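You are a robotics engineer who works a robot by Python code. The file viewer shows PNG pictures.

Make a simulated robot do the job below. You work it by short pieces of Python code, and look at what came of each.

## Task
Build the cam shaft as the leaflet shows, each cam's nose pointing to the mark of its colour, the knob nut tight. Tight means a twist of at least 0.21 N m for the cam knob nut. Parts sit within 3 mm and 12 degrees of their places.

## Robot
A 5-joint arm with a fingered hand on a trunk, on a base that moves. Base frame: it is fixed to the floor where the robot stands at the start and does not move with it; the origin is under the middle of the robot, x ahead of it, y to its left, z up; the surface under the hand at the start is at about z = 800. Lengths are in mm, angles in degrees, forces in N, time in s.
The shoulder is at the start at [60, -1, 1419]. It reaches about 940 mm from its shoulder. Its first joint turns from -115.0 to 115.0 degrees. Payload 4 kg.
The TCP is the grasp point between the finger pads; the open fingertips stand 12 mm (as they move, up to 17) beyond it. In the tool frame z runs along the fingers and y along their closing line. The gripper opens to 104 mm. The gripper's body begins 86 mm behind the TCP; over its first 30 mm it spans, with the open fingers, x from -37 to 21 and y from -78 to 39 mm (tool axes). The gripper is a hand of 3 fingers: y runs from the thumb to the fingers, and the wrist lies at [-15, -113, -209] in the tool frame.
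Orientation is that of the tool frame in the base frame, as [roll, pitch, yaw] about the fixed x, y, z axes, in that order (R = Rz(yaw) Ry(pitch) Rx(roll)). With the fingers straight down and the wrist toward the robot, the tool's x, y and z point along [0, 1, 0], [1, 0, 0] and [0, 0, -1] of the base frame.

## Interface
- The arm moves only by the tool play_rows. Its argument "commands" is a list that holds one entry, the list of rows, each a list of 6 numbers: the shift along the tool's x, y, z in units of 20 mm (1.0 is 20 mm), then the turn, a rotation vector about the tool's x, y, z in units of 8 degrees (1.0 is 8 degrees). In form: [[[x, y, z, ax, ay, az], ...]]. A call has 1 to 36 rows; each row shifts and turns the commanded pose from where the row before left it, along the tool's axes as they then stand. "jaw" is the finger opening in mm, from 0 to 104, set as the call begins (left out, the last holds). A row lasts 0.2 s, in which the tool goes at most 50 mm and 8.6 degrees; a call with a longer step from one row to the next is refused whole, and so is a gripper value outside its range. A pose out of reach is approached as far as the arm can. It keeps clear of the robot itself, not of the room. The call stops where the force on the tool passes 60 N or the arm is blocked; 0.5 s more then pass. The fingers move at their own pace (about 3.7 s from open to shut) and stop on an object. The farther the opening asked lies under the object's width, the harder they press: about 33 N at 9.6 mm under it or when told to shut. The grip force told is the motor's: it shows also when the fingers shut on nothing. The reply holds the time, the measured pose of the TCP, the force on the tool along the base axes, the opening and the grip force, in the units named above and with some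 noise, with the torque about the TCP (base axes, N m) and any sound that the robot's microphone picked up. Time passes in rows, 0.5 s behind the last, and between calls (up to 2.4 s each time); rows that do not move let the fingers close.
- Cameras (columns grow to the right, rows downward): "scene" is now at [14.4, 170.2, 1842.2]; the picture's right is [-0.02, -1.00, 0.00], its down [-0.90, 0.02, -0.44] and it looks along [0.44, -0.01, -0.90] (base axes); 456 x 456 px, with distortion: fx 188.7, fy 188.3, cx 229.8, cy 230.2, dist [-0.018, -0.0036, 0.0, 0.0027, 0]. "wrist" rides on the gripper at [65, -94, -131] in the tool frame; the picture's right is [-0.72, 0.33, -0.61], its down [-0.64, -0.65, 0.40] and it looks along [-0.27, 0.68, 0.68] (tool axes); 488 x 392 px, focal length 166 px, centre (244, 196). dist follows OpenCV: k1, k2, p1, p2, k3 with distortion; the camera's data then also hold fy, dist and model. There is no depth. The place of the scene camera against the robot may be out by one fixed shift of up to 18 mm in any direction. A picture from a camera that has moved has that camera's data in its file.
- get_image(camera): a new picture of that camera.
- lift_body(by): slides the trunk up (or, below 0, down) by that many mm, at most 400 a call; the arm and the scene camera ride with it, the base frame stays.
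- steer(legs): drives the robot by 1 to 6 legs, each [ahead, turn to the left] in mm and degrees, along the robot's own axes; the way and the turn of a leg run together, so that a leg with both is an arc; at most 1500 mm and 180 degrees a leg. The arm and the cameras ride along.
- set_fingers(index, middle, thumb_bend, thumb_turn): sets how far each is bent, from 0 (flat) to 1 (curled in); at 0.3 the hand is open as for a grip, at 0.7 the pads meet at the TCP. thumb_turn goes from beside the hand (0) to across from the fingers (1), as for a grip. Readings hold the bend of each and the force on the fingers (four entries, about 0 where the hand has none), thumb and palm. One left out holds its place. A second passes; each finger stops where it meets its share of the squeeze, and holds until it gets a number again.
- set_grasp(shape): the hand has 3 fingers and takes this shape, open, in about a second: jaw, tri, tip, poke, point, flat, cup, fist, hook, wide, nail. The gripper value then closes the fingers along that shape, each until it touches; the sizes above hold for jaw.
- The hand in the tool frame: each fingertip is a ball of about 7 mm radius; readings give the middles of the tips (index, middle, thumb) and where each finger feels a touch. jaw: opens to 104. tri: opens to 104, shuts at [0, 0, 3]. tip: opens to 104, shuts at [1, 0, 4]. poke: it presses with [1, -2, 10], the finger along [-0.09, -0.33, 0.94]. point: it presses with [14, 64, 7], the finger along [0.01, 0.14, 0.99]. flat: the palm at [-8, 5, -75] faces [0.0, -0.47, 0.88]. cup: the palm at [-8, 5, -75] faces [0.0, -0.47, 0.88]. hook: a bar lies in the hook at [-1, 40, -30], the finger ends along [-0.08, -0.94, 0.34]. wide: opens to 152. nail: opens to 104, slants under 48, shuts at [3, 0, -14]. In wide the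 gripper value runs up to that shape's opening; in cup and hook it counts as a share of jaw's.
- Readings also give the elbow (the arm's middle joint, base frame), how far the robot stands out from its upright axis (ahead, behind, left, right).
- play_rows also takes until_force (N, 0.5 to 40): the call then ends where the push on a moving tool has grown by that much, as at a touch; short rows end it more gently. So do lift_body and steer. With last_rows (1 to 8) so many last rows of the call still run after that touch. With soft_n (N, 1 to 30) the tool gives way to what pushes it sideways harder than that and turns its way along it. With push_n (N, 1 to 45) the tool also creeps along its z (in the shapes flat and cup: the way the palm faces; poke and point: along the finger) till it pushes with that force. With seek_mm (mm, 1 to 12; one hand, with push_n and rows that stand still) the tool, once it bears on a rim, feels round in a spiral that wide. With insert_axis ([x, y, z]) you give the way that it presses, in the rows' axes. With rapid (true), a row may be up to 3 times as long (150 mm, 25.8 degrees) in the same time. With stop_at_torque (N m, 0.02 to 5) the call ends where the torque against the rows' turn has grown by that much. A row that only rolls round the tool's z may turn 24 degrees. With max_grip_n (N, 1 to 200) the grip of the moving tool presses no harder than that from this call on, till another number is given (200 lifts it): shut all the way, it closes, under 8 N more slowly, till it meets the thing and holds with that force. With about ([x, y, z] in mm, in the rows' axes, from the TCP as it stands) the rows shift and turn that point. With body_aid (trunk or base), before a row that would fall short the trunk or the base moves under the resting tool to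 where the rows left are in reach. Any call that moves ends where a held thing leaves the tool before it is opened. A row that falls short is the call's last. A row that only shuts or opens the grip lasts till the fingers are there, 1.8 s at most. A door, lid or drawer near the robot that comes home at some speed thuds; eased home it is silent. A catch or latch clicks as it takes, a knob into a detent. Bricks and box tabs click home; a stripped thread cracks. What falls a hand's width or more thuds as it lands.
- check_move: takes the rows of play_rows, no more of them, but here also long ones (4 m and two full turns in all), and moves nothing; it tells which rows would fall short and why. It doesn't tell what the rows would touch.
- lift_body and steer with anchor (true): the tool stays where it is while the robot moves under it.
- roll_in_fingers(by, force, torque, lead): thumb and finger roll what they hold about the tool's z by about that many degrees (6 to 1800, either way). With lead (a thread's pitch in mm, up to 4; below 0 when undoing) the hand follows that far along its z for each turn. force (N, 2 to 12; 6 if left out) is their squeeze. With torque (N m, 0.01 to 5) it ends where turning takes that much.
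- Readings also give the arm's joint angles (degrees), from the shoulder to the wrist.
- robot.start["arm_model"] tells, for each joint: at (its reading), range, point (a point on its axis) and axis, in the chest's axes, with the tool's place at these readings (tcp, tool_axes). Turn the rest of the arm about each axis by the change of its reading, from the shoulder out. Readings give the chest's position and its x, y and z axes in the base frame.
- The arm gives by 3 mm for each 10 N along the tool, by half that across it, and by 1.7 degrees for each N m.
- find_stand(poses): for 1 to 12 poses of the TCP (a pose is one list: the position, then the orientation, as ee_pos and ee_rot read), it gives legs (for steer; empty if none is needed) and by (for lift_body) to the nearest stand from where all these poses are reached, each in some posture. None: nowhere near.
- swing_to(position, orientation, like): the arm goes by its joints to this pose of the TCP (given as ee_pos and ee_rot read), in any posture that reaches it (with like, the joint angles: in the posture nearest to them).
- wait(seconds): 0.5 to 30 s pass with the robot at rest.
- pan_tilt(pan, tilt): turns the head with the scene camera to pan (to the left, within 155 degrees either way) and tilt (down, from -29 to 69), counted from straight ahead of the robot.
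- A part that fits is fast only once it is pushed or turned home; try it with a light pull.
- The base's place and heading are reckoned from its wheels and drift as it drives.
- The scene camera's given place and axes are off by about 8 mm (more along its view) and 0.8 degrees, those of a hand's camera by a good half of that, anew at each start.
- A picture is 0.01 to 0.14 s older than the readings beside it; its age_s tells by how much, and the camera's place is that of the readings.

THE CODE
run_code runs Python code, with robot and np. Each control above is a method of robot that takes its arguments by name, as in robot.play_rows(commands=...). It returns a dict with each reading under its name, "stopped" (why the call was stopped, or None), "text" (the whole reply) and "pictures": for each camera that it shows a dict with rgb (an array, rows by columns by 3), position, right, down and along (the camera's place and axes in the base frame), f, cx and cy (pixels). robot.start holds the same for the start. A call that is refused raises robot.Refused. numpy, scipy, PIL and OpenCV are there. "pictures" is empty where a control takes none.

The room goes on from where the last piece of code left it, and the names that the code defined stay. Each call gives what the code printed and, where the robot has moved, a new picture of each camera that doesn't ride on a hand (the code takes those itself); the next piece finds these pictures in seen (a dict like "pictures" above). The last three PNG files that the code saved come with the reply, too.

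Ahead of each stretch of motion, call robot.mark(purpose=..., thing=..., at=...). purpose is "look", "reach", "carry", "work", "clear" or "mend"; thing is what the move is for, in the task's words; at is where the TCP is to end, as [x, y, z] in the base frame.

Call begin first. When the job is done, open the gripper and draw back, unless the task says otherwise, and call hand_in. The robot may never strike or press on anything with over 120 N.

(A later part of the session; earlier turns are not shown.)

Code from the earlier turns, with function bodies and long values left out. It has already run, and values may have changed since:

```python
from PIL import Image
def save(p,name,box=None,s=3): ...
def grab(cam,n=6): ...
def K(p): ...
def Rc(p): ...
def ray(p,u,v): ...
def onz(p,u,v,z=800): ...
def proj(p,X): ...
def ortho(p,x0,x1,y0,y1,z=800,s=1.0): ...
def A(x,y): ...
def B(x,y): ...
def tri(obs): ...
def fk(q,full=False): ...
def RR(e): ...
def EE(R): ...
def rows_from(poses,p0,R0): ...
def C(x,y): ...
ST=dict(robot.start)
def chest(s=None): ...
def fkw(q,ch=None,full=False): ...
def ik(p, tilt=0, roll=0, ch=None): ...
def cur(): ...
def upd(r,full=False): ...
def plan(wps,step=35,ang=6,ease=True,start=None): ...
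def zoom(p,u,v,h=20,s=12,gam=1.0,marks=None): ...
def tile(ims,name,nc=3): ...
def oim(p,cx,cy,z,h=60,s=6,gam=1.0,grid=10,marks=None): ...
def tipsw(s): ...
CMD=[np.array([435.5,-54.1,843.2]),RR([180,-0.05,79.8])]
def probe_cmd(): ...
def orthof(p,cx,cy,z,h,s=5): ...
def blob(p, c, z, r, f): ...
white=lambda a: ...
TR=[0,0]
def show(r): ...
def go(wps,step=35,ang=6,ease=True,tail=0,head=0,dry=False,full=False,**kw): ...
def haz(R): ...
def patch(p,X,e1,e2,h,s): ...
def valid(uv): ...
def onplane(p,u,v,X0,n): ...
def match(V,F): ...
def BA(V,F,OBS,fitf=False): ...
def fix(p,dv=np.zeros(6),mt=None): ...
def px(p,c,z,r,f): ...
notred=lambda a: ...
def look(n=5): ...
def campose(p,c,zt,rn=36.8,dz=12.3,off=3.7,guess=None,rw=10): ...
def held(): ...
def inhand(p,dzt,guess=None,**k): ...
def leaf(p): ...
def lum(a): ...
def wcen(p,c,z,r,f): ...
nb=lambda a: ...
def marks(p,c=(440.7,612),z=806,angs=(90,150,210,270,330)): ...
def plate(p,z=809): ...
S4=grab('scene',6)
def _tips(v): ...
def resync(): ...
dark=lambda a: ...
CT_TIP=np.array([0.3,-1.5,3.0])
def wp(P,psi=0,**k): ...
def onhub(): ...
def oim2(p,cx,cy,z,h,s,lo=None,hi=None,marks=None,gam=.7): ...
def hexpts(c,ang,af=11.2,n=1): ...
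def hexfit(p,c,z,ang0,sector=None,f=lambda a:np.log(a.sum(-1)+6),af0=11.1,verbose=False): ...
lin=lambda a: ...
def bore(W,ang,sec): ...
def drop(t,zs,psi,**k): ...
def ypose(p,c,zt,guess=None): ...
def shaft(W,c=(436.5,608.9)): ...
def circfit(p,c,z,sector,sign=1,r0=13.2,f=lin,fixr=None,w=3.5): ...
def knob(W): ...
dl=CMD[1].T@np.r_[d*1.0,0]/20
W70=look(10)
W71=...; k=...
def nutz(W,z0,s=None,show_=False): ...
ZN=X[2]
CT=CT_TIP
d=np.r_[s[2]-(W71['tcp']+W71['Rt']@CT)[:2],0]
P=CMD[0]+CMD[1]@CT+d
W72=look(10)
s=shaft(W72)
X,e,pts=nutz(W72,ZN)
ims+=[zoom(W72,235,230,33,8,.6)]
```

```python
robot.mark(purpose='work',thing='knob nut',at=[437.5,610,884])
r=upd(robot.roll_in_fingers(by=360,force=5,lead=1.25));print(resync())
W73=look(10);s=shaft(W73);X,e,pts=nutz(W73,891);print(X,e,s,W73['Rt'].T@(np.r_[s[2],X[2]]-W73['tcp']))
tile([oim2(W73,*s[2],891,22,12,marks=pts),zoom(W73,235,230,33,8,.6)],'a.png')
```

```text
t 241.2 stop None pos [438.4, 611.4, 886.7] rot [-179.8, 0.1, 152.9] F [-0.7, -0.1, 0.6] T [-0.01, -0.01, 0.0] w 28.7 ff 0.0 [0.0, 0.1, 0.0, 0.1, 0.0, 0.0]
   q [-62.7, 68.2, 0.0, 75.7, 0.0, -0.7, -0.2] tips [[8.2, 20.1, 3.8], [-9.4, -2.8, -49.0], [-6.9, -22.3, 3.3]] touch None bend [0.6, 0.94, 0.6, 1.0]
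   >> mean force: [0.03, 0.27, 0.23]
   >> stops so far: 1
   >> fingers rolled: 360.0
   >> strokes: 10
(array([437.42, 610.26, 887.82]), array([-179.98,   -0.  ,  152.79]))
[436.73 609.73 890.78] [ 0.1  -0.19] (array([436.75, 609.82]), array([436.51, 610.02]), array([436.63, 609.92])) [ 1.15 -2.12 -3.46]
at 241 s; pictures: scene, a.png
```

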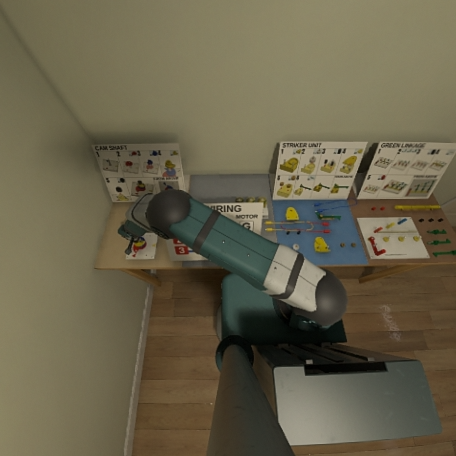

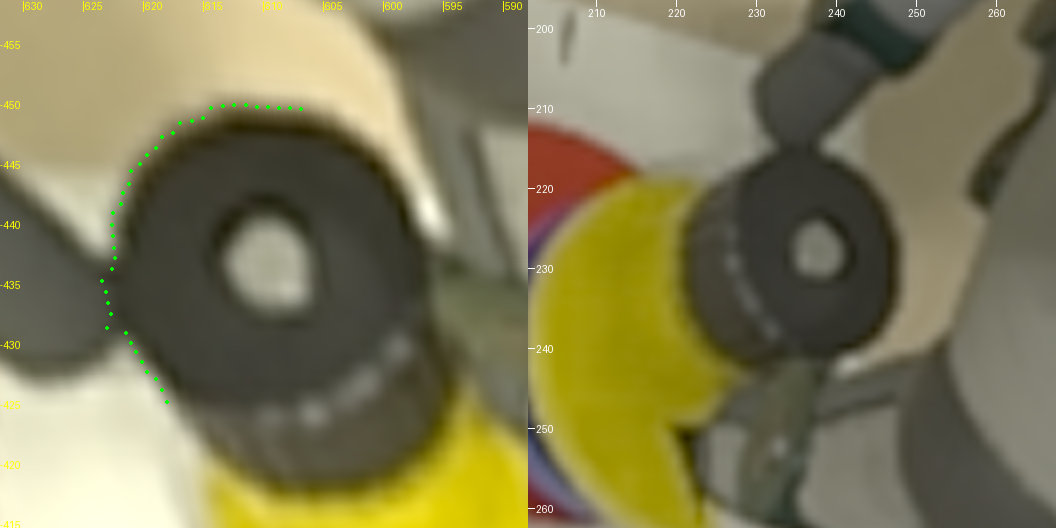

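```python
r=upd(robot.roll_in_fingers(by=1300,force=5,lead=1.25,torque=0.28));print(resync())
W74=look(10);s=shaft(W74);X,e,pts=nutz(W74,887.5);print(X,e,s,W74['Rt'].T@(np.r_[s[2],X[2]]-W74['tcp']))
tile([oim2(W74,*s[2],887.5,22,12,marks=pts),zoom(W74,235,230,33,8,.6)],'a.png')
```

```text
t 309.3 stop it turns too hard, or the strokes slip, at about 0.03 N m pos [431.9, 612.1, 883.9] rot [-179.8, 1.7, 155.5] F [0.0, 0.5, 0.3] T [0.02, 0.0, 0.0] w 46.1 ff 0.0 [0.1, 0.1, 0.0, 0.0, 0.1, 0.0]
   q [-63.3, 68.5, 0.0, 75.5, 0.0, -0.8, -2.6] tips [[0.3, 28.7, 3.7], [-9.4, -4.3, -48.1], [-0.1, -31.0, 1.8]] touch None bend [0.53, 0.93, 0.51, 1.0]
   >> stops so far: 1
   >> fingers rolled: 794.0
   >> strokes: 19
   >> stopped: it turns too hard, or the strokes slip, at about 0.03 N m
(array([432.22, 612.45, 884.17]), array([-179.9 ,    1.59,  155.43]))
[436.4  609.3  887.28] [ 0.12 -0.24] (array([436.41, 609.38]), array([436.13, 609.7 ]), array([436.27, 609.54])) [-4.96 -1.55 -2.91]
at 309 s; pictures: scene, a.png
```

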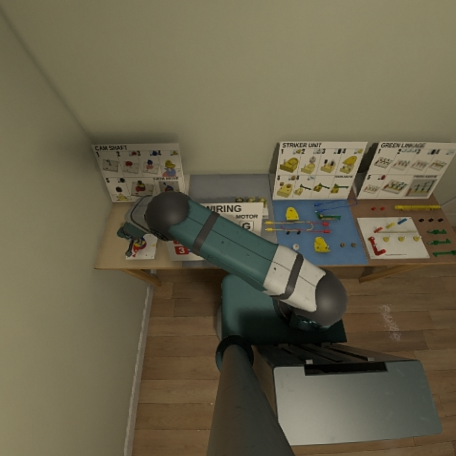

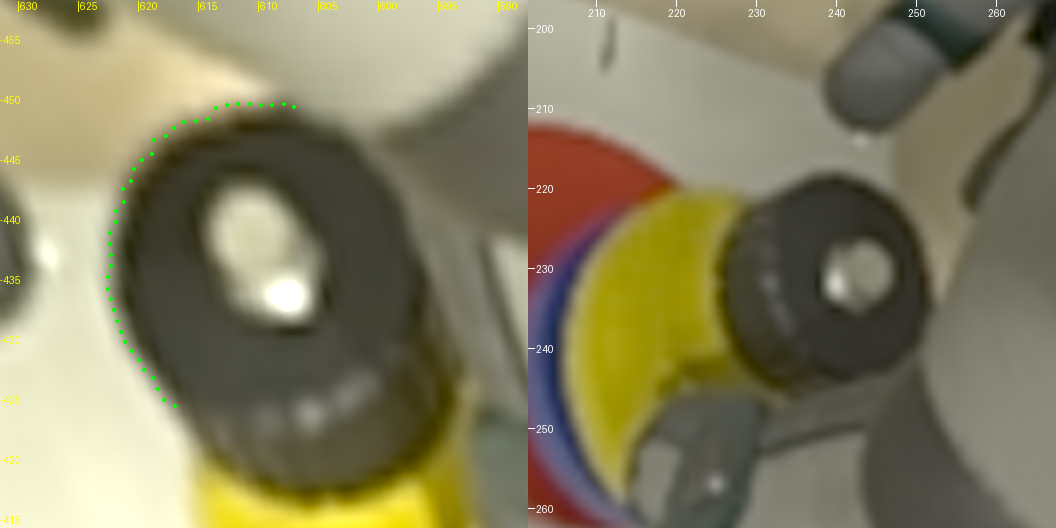

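```python
TR[:]=cur()[3:]
CT=np.array([-0.3,0.3,3.5])
d=np.r_[s[2]-(W74['tcp']+W74['Rt']@CT)[:2],0];print(d)
P=CMD[0]+CMD[1]@CT+d;P[2]=882.8;print(P)
robot.mark(purpose='reach',thing='knob nut',at=list(map(float,wp(P,16)[:3])))
r=go([wp(P+[0,0,21],10)],step=10,ease=False,tail=1)
upd(robot.set_grasp(shape='tri'))
r=go([wp(P+[0,0,10],16),wp(P,16)],step=5,jaw=42)
T0=[(ST['force'],ST['ft_torque'])]
W75=look(10);s=shaft(W75);print(s,W75['tcp']+W75['Rt']@CT)
tile([zoom(W75,235,230,33,8,.6)],'a.png')
```

```text
[ 3.31 -3.51  0.  ]
[436.02 609.05 882.8 ]
t 310.5 stop None pos [436.2, 608.6, 906.8] rot [-180.0, 7.6, 163.7] F [-0.2, 0.4, -0.2] T [0.0, -0.03, -0.02] w 46.1 ff 0.0 [0.0, 0.1, 0.0, 0.0, 0.0, 0.0]
   q [-63.5, 65.0, 0.0, 78.7, 0.0, -1.3, -12.7] tips [[0.3, 28.7, 3.7], [-9.4, -4.3, -48.1], [-0.1, -31.0, 1.8]] touch None bend [0.53, 0.93, 0.51, 1.0]
   >> stops so far: 1
t 311.4 stop None pos [436.1, 608.6, 907.0] rot [-180.0, 7.6, 163.7] F [0.5, -0.4, 0.6] T [-0.01, -0.01, -0.01] w 94.1 ff 0.0 [0.1, 0.0, 0.1, 0.0, 0.0, 0.0]
   q [-63.5, 64.9, 0.0, 78.7, 0.0, -1.3, -12.6] tips [[8.0, 56.8, 4.0], [-9.3, 51.9, 4.5], [0.5, -58.8, 0.3]] touch None bend [0.31, 0.35, 0.35, 0.98]
   >> stops so far: 1
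t 314.2 stop None pos [434.8, 608.5, 886.0] rot [-179.9, 12.3, 169.9] F [-0.6, 0.0, 0.5] T [0.01, -0.03, 0.02] w 41.5 ff 0.1 [0.1, 0.1, 0.1, 0.0, 0.0, 0.0]
   q [-64.0, 67.6, 0.0, 77.6, 0.0, -3.8, -20.0] tips [[9.4, 27.8, 3.7], [-8.7, 28.3, 3.5], [0.1, -29.2, 2.5]] touch None bend [0.54, 0.54, 0.54, 1.0]
   >> stops so far: 1
(array([436.49, 609.09]), array([436.06, 609.53]), array([436.28, 609.31])) [436.16 609.37 883.37]
at 314 s; pictures: scene, a.png
```

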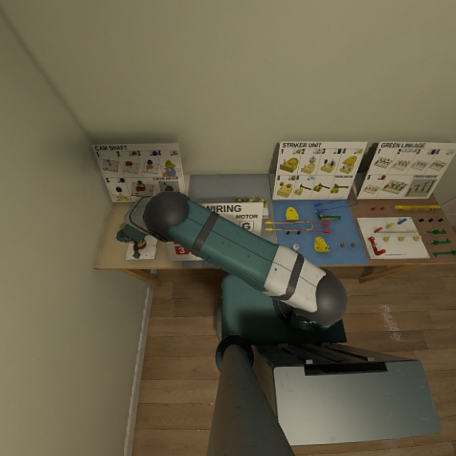

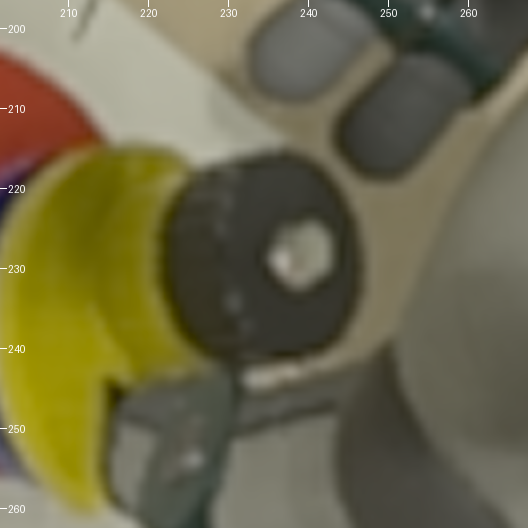

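```python
robot.mark(purpose='work',thing='knob nut',at=list(map(float,wp(P,-16)[:3])))
r=go([wp(P,16)],ease=False,tail=6,jaw=0,max_grip_n=30)
def tz():
    rr=(np.array(ST['ee_pos'])-[436.3,609.4,0])/1000;F=ST['force']
    return ST['ft_torque'][2]+rr[0]*F[1]-rr[1]*F[0]
def touchw(): return [None if t is None else (np.array(ST['ee_pos'])+RR(ST['ee_rot'])@t).round(1).tolist() for t in (ST.get('touch') or [])]
print('Tz',tz(),touchw())
W76=look(6);ims=[zoom(W76,235,230,33,8,.6)]
psi=16
while psi>-14 and tz()<.27 and min(ST['finger forces'][0],ST['finger forces'][1],ST['finger forces'][4])>2 and np.linalg.norm(ST['force'])<20:
    st_=8 if tz()<.1 else 4
    r=go([wp(P,psi-st_/2),wp(P,psi-st_)],ang=3,ease=False);psi-=st_
    print('psi',psi,'Tz',round(tz(),3),touchw())
    if r['stopped']: break
W77=look(6);ims+=[zoom(W77,235,230,33,8,.6)]
tile(ims,'a.png')
```

```text
t 317.0 stop None pos [433.8, 608.5, 886.4] rot [-179.8, 12.3, 169.9] F [-3.0, 0.5, 0.3] T [0.02, 0.02, -0.04] w 17.6 ff 29.7 [13.0, 16.5, 0.0, 0.0, 26.3, 0.0]
   q [-64.0, 67.6, 0.0, 77.6, 0.0, -3.8, -19.9] tips [[9.0, 13.7, 2.9], [-8.3, 18.2, 4.0], [0.9, -15.8, 2.2]] touch [[5.9, 10.3, 4.0], [-8.0, 15.1, 3.1], [-0.5, -12.1, 2.8]] bend [0.66, 0.62, 0.63, 1.0]
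   >> mean force: [-2.97, -0.2, 0.08]
   >> stops so far: 1
Tz -0.043949999999999934 [[430.8, 619.5, 881.2], [444.8, 621.9, 885.0], [432.7, 596.4, 883.8]]
t 318.1 stop None pos [432.8, 608.8, 885.0] rot [179.8, 6.4, 161.8] F [-4.7, 1.8, -0.2] T [0.06, -0.01, 0.1] w 17.2 ff 30.3 [11.8, 18.3, 0.0, 0.0, 25.5, 0.0]
   q [-63.6, 67.8, 0.0, 77.0, 0.0, -2.5, -10.3] tips [[9.0, 13.4, 3.4], [-7.7, 19.4, 4.2], [-1.0, -16.2, 2.9]] touch [[5.6, 9.8, 2.3], [-7.2, 14.7, 3.3], [-1.8, -11.6, 2.9]] bend [0.66, 0.61, 0.63, 1.0]
   >> stops so far: 1
psi 8 Tz 0.091 [[430.8, 619.8, 882.1], [444.5, 620.4, 882.6], [431.2, 597.1, 882.3]]
t 319.4 stop None pos [432.5, 609.0, 884.7] rot [-179.7, 0.2, 153.2] F [-6.4, 2.7, 0.2] T [0.02, -0.05, 0.19] w 16.9 ff 29.5 [10.0, 18.2, 0.1, 0.0, 25.3, 0.1]
   q [-63.0, 67.9, 0.0, 76.6, 0.0, -1.2, -0.2] tips [[9.0, 11.1, 2.2], [-9.7, 19.1, 4.0], [-3.2, -16.1, 2.1]] touch [[5.8, 10.2, 3.0], [-8.6, 15.7, 3.8], [-4.2, -10.8, 2.3]] bend [0.67, 0.61, 0.63, 1.0]
   >> stops so far: 1
psi 0 Tz 0.177 [[431.9, 620.7, 881.6], [447.3, 619.1, 880.8], [431.4, 597.5, 882.5]]
t 320.2 stop None pos [433.0, 609.8, 885.8] rot [-180.0, -2.9, 148.9] F [-6.3, 1.9, 0.4] T [0.01, -0.1, 0.17] w 17.0 ff 30.2 [10.6, 17.7, 0.0, 0.1, 25.1, 0.0]
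   q [-62.8, 67.9, 0.0, 77.0, 0.0, -1.9, 4.8] tips [[9.0, 11.1, 2.2], [-9.7, 19.1, 4.0], [-2.6, -15.7, 2.4]] touch [[6.6, 10.1, 3.4], [-9.2, 15.2, 4.0], [-3.6, -10.9, 2.3]] bend [0.67, 0.61, 0.63, 1.0]
   >> stops so far: 1
psi -4 Tz 0.166 [[432.4, 621.9, 882.7], [448.5, 618.2, 881.3], [430.3, 598.7, 883.3]]
t 320.9 stop None pos [433.3, 609.7, 885.6] rot [179.9, -5.9, 144.8] F [-5.3, 3.5, 0.7] T [0.04, -0.12, 0.25] w 17.2 ff 30.4 [11.9, 18.8, 0.0, 0.0, 26.6, 0.0]
   q [-62.5, 67.8, 0.0, 77.7, 0.0, -3.0, 9.7] tips [[10.2, 11.8, 2.9], [-9.7, 19.1, 4.0], [0.0, -15.3, 2.1]] touch [[5.4, 10.2, 2.6], [-8.6, 16.0, 4.0], [-0.4, -10.5, 1.7]] bend [0.67, 0.61, 0.63, 1.0]
   >> stops so far: 1
psi -8 Tz 0.241 [[434.6, 621.3, 883.6], [449.2, 618.1, 880.8], [427.4, 601.0, 883.8]]
t 321.5 stop None pos [433.5, 609.7, 885.5] rot [179.8, -8.8, 140.9] F [-7.2, 4.4, -0.6] T [-0.01, -0.09, 0.27] w 16.9 ff 30.4 [13.2, 19.0, 0.0, 0.0, 26.6, 0.0]
   q [-62.3, 67.7, 0.0, 78.5, 0.0, -4.3, 14.5] tips [[9.7, 12.7, 3.0], [-9.6, 20.5, 4.4], [0.0, -15.3, 2.1]] touch [[6.9, 10.0, 3.4], [-9.4, 16.7, 4.5], [0.3, -11.3, 2.2]] bend [0.66, 0.61, 0.63, 1.0]
   >> stops so far: 1
psi -12 Tz 0.26 [[434.1, 622.1, 883.2], [450.7, 617.2, 879.7], [425.9, 601.3, 883.3]]
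t 322.4 stop None pos [433.1, 610.1, 885.7] rot [179.9, -12.4, 136.4] F [-7.1, 5.8, -0.1] T [-0.02, -0.1, 0.34] w 17.3 ff 30.3 [18.6, 20.1, 0.1, 0.1, 27.6, 0.1]
   q [-62.1, 67.6, 0.0, 79.6, 0.0, -6.1, 19.9] tips [[9.3, 13.3, 3.2], [-8.0, 19.9, 2.9], [-1.0, -15.3, 1.8]] touch [[5.5, 11.0, 2.5], [-8.1, 16.0, 3.9], [-0.8, -9.6, 2.4]] bend [0.66, 0.6, 0.63, 1.0]
   >> stops so far: 1
psi -16 Tz 0.326 [[436.4, 622.1, 884.5], [449.3, 616.8, 880.2], [426.7, 603.0, 883.2]]
at 322 s; pictures: scene, a.png
```

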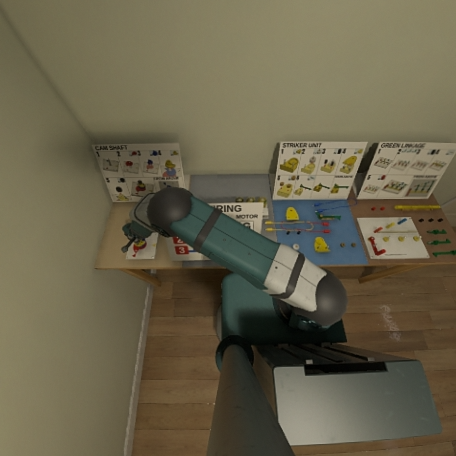

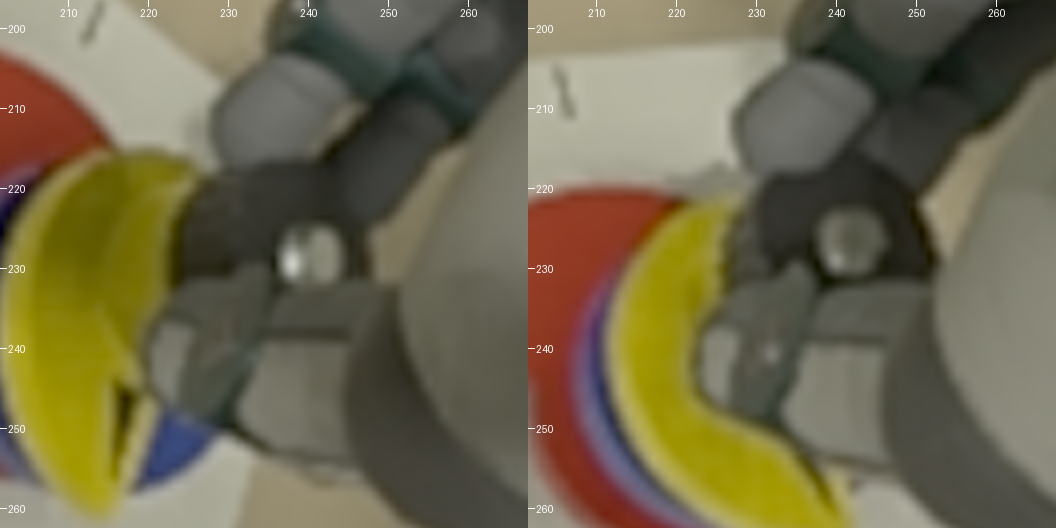

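```python
robot.mark(purpose='clear',thing='knob nut',at=[430,612,1000])
r=go([wp(P+[0,0,25],-12),wp(P+[-3,0,70],-3),[430,612,1000,0,0]],step=25,head=4,jaw=104,max_grip_n=200)
W78=look(12);S7=grab('scene',10)
m=marks(W78,(436.4,609.4),814.5,(90,210,330));c=m.mean(0)[:2];print(m,c)
def ang(p): return np.degrees(np.arctan2(p[1]-c[1],p[0]-c[0])).round(1),np.linalg.norm(p[:2]-c).round(1)
def pol(r,a): return c+r*np.array([np.cos(np.radians(a)),np.sin(np.radians(a))])
print('red mark',ang(wcen(W78,pol(36.8,146),827,7,white)),'yellow mark',ang(wcen(W78,pol(19.5,-100),863,5,lambda a:-a[...,0])))
tile([oim(W78,*c,z,55,4,.8,marks=[c,pol(r_,a)]) for z,r_,a in ((827,47,149.6),(845,39.5,29.6),(863,31.5,-90.4))],'a.png')
save(W78,'b.png',None,2)
tile([Image.fromarray(ortho(S,300,950,-1050,850,801,.68)) for S in (S4,S7)],'c.png',1)
```

```text
t 327.5 stop None pos [429.1, 611.0, 1001.6] rot [-179.8, 0.0, 153.2] F [-0.5, 0.1, 0.9] T [0.0, 0.03, 0.01] w 97.3 ff 0.0 [0.1, 0.0, 0.0, 0.1, 0.0, 0.0]
   q [-63.4, 53.2, 0.0, 83.6, 0.0, 6.4, 0.2] tips [[7.7, 55.6, 4.6], [-8.3, 58.6, 4.0], [0.7, -60.7, 0.4]] touch None bend [0.32, 0.3, 0.34, 0.98]
   >> stops so far: 1
[[437.92 670.96 814.5 ]
 [384.43 579.73 814.5 ]
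 [494.62 574.43 814.5 ]] [438.99 608.38]
red mark (np.float64(148.7), np.float64(38.3)) yellow mark (np.float64(-100.5), np.float64(18.1))
at 339 s; pictures: scene, a.png, b.png, c.png
```

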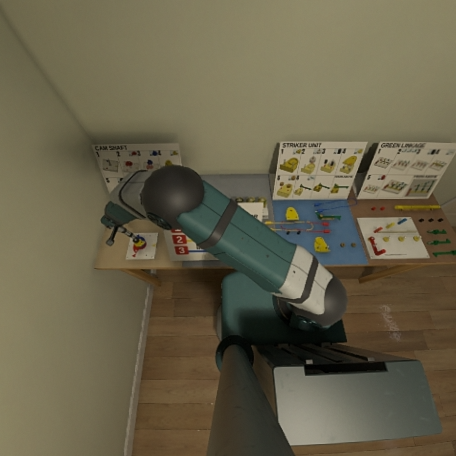

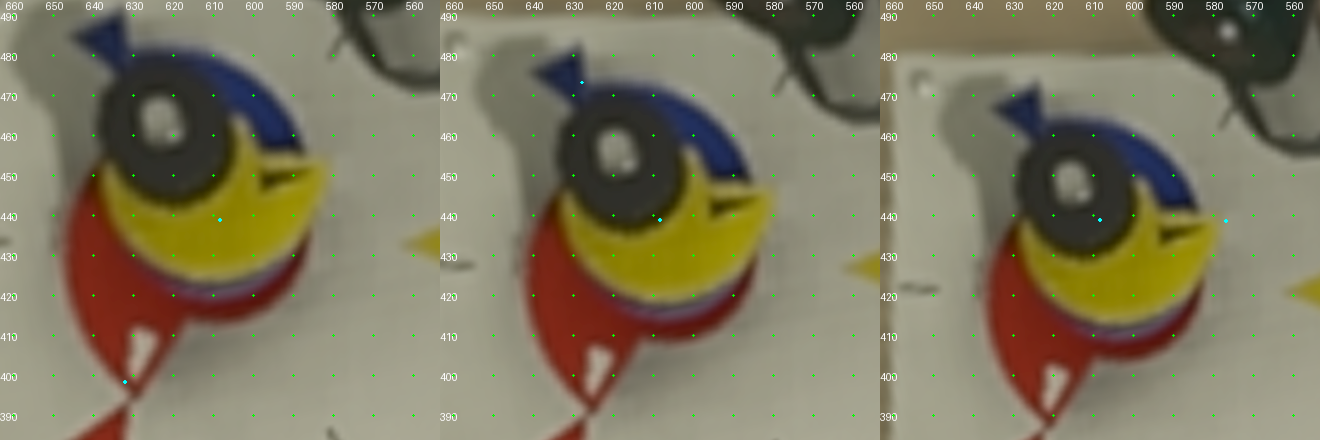

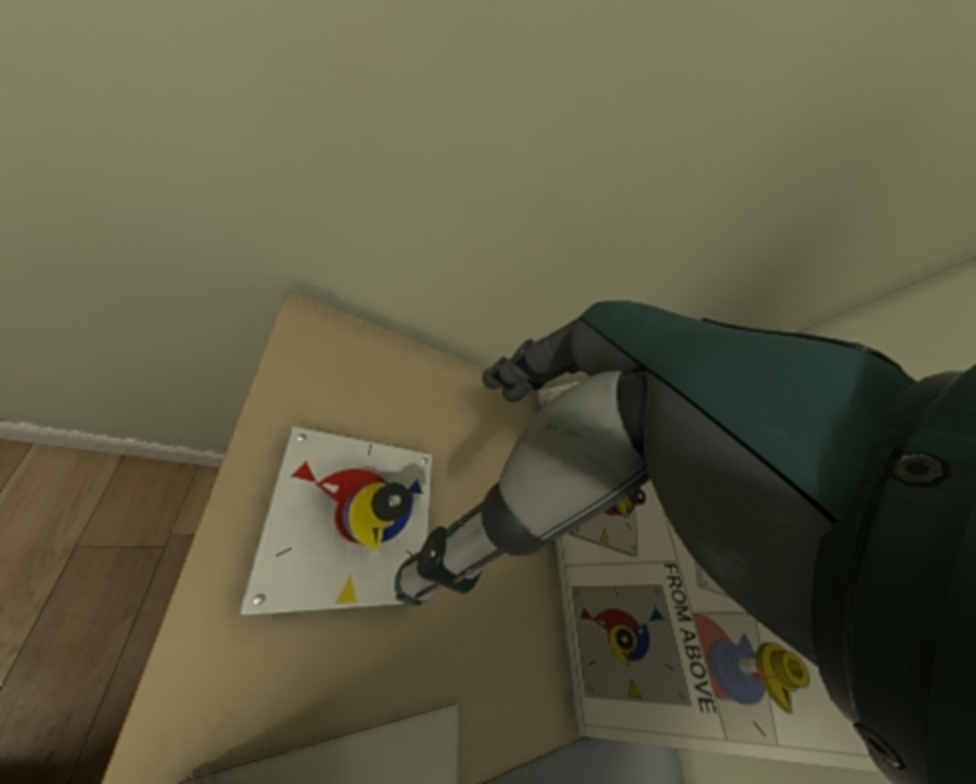

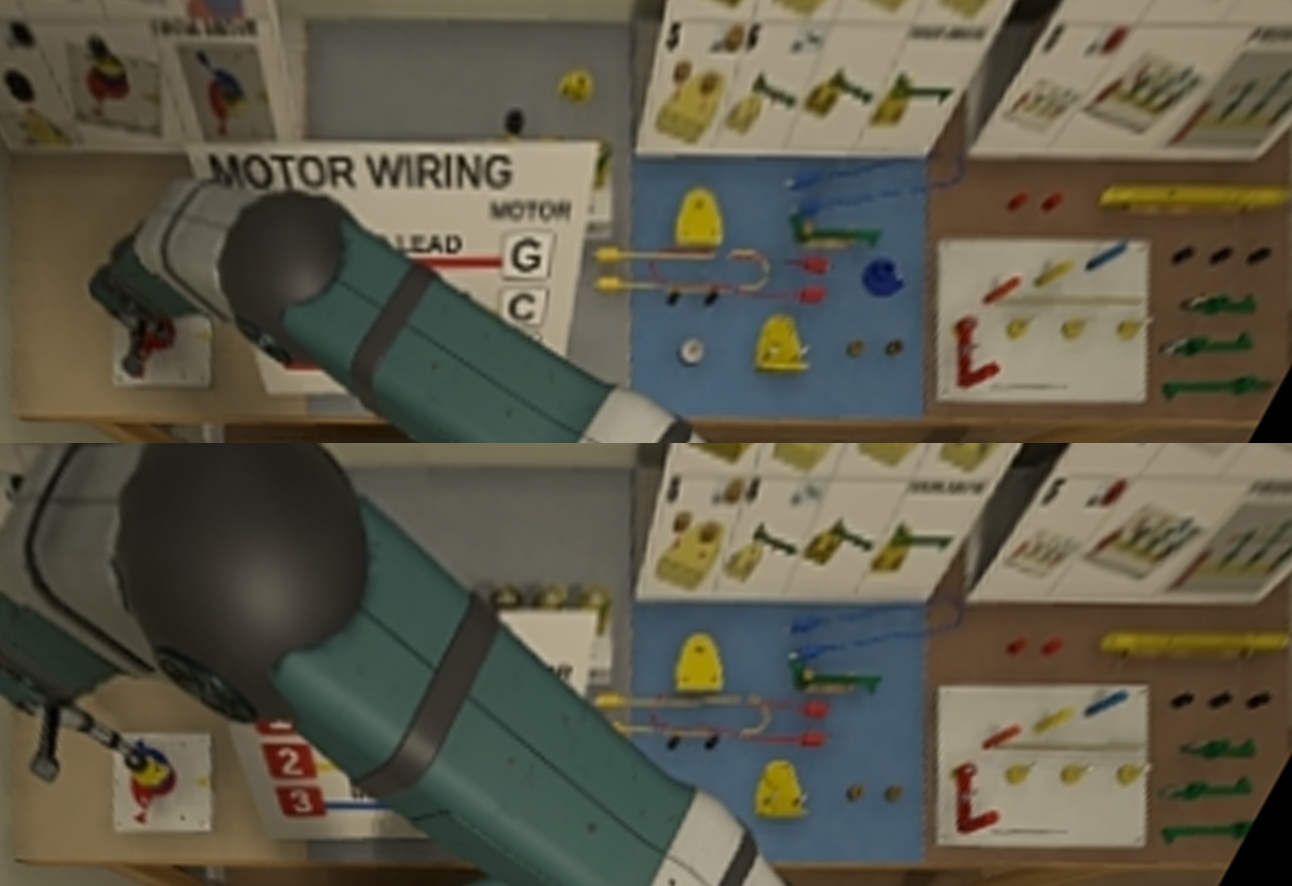

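Request:
hand_in()

```text
Handed in.
```

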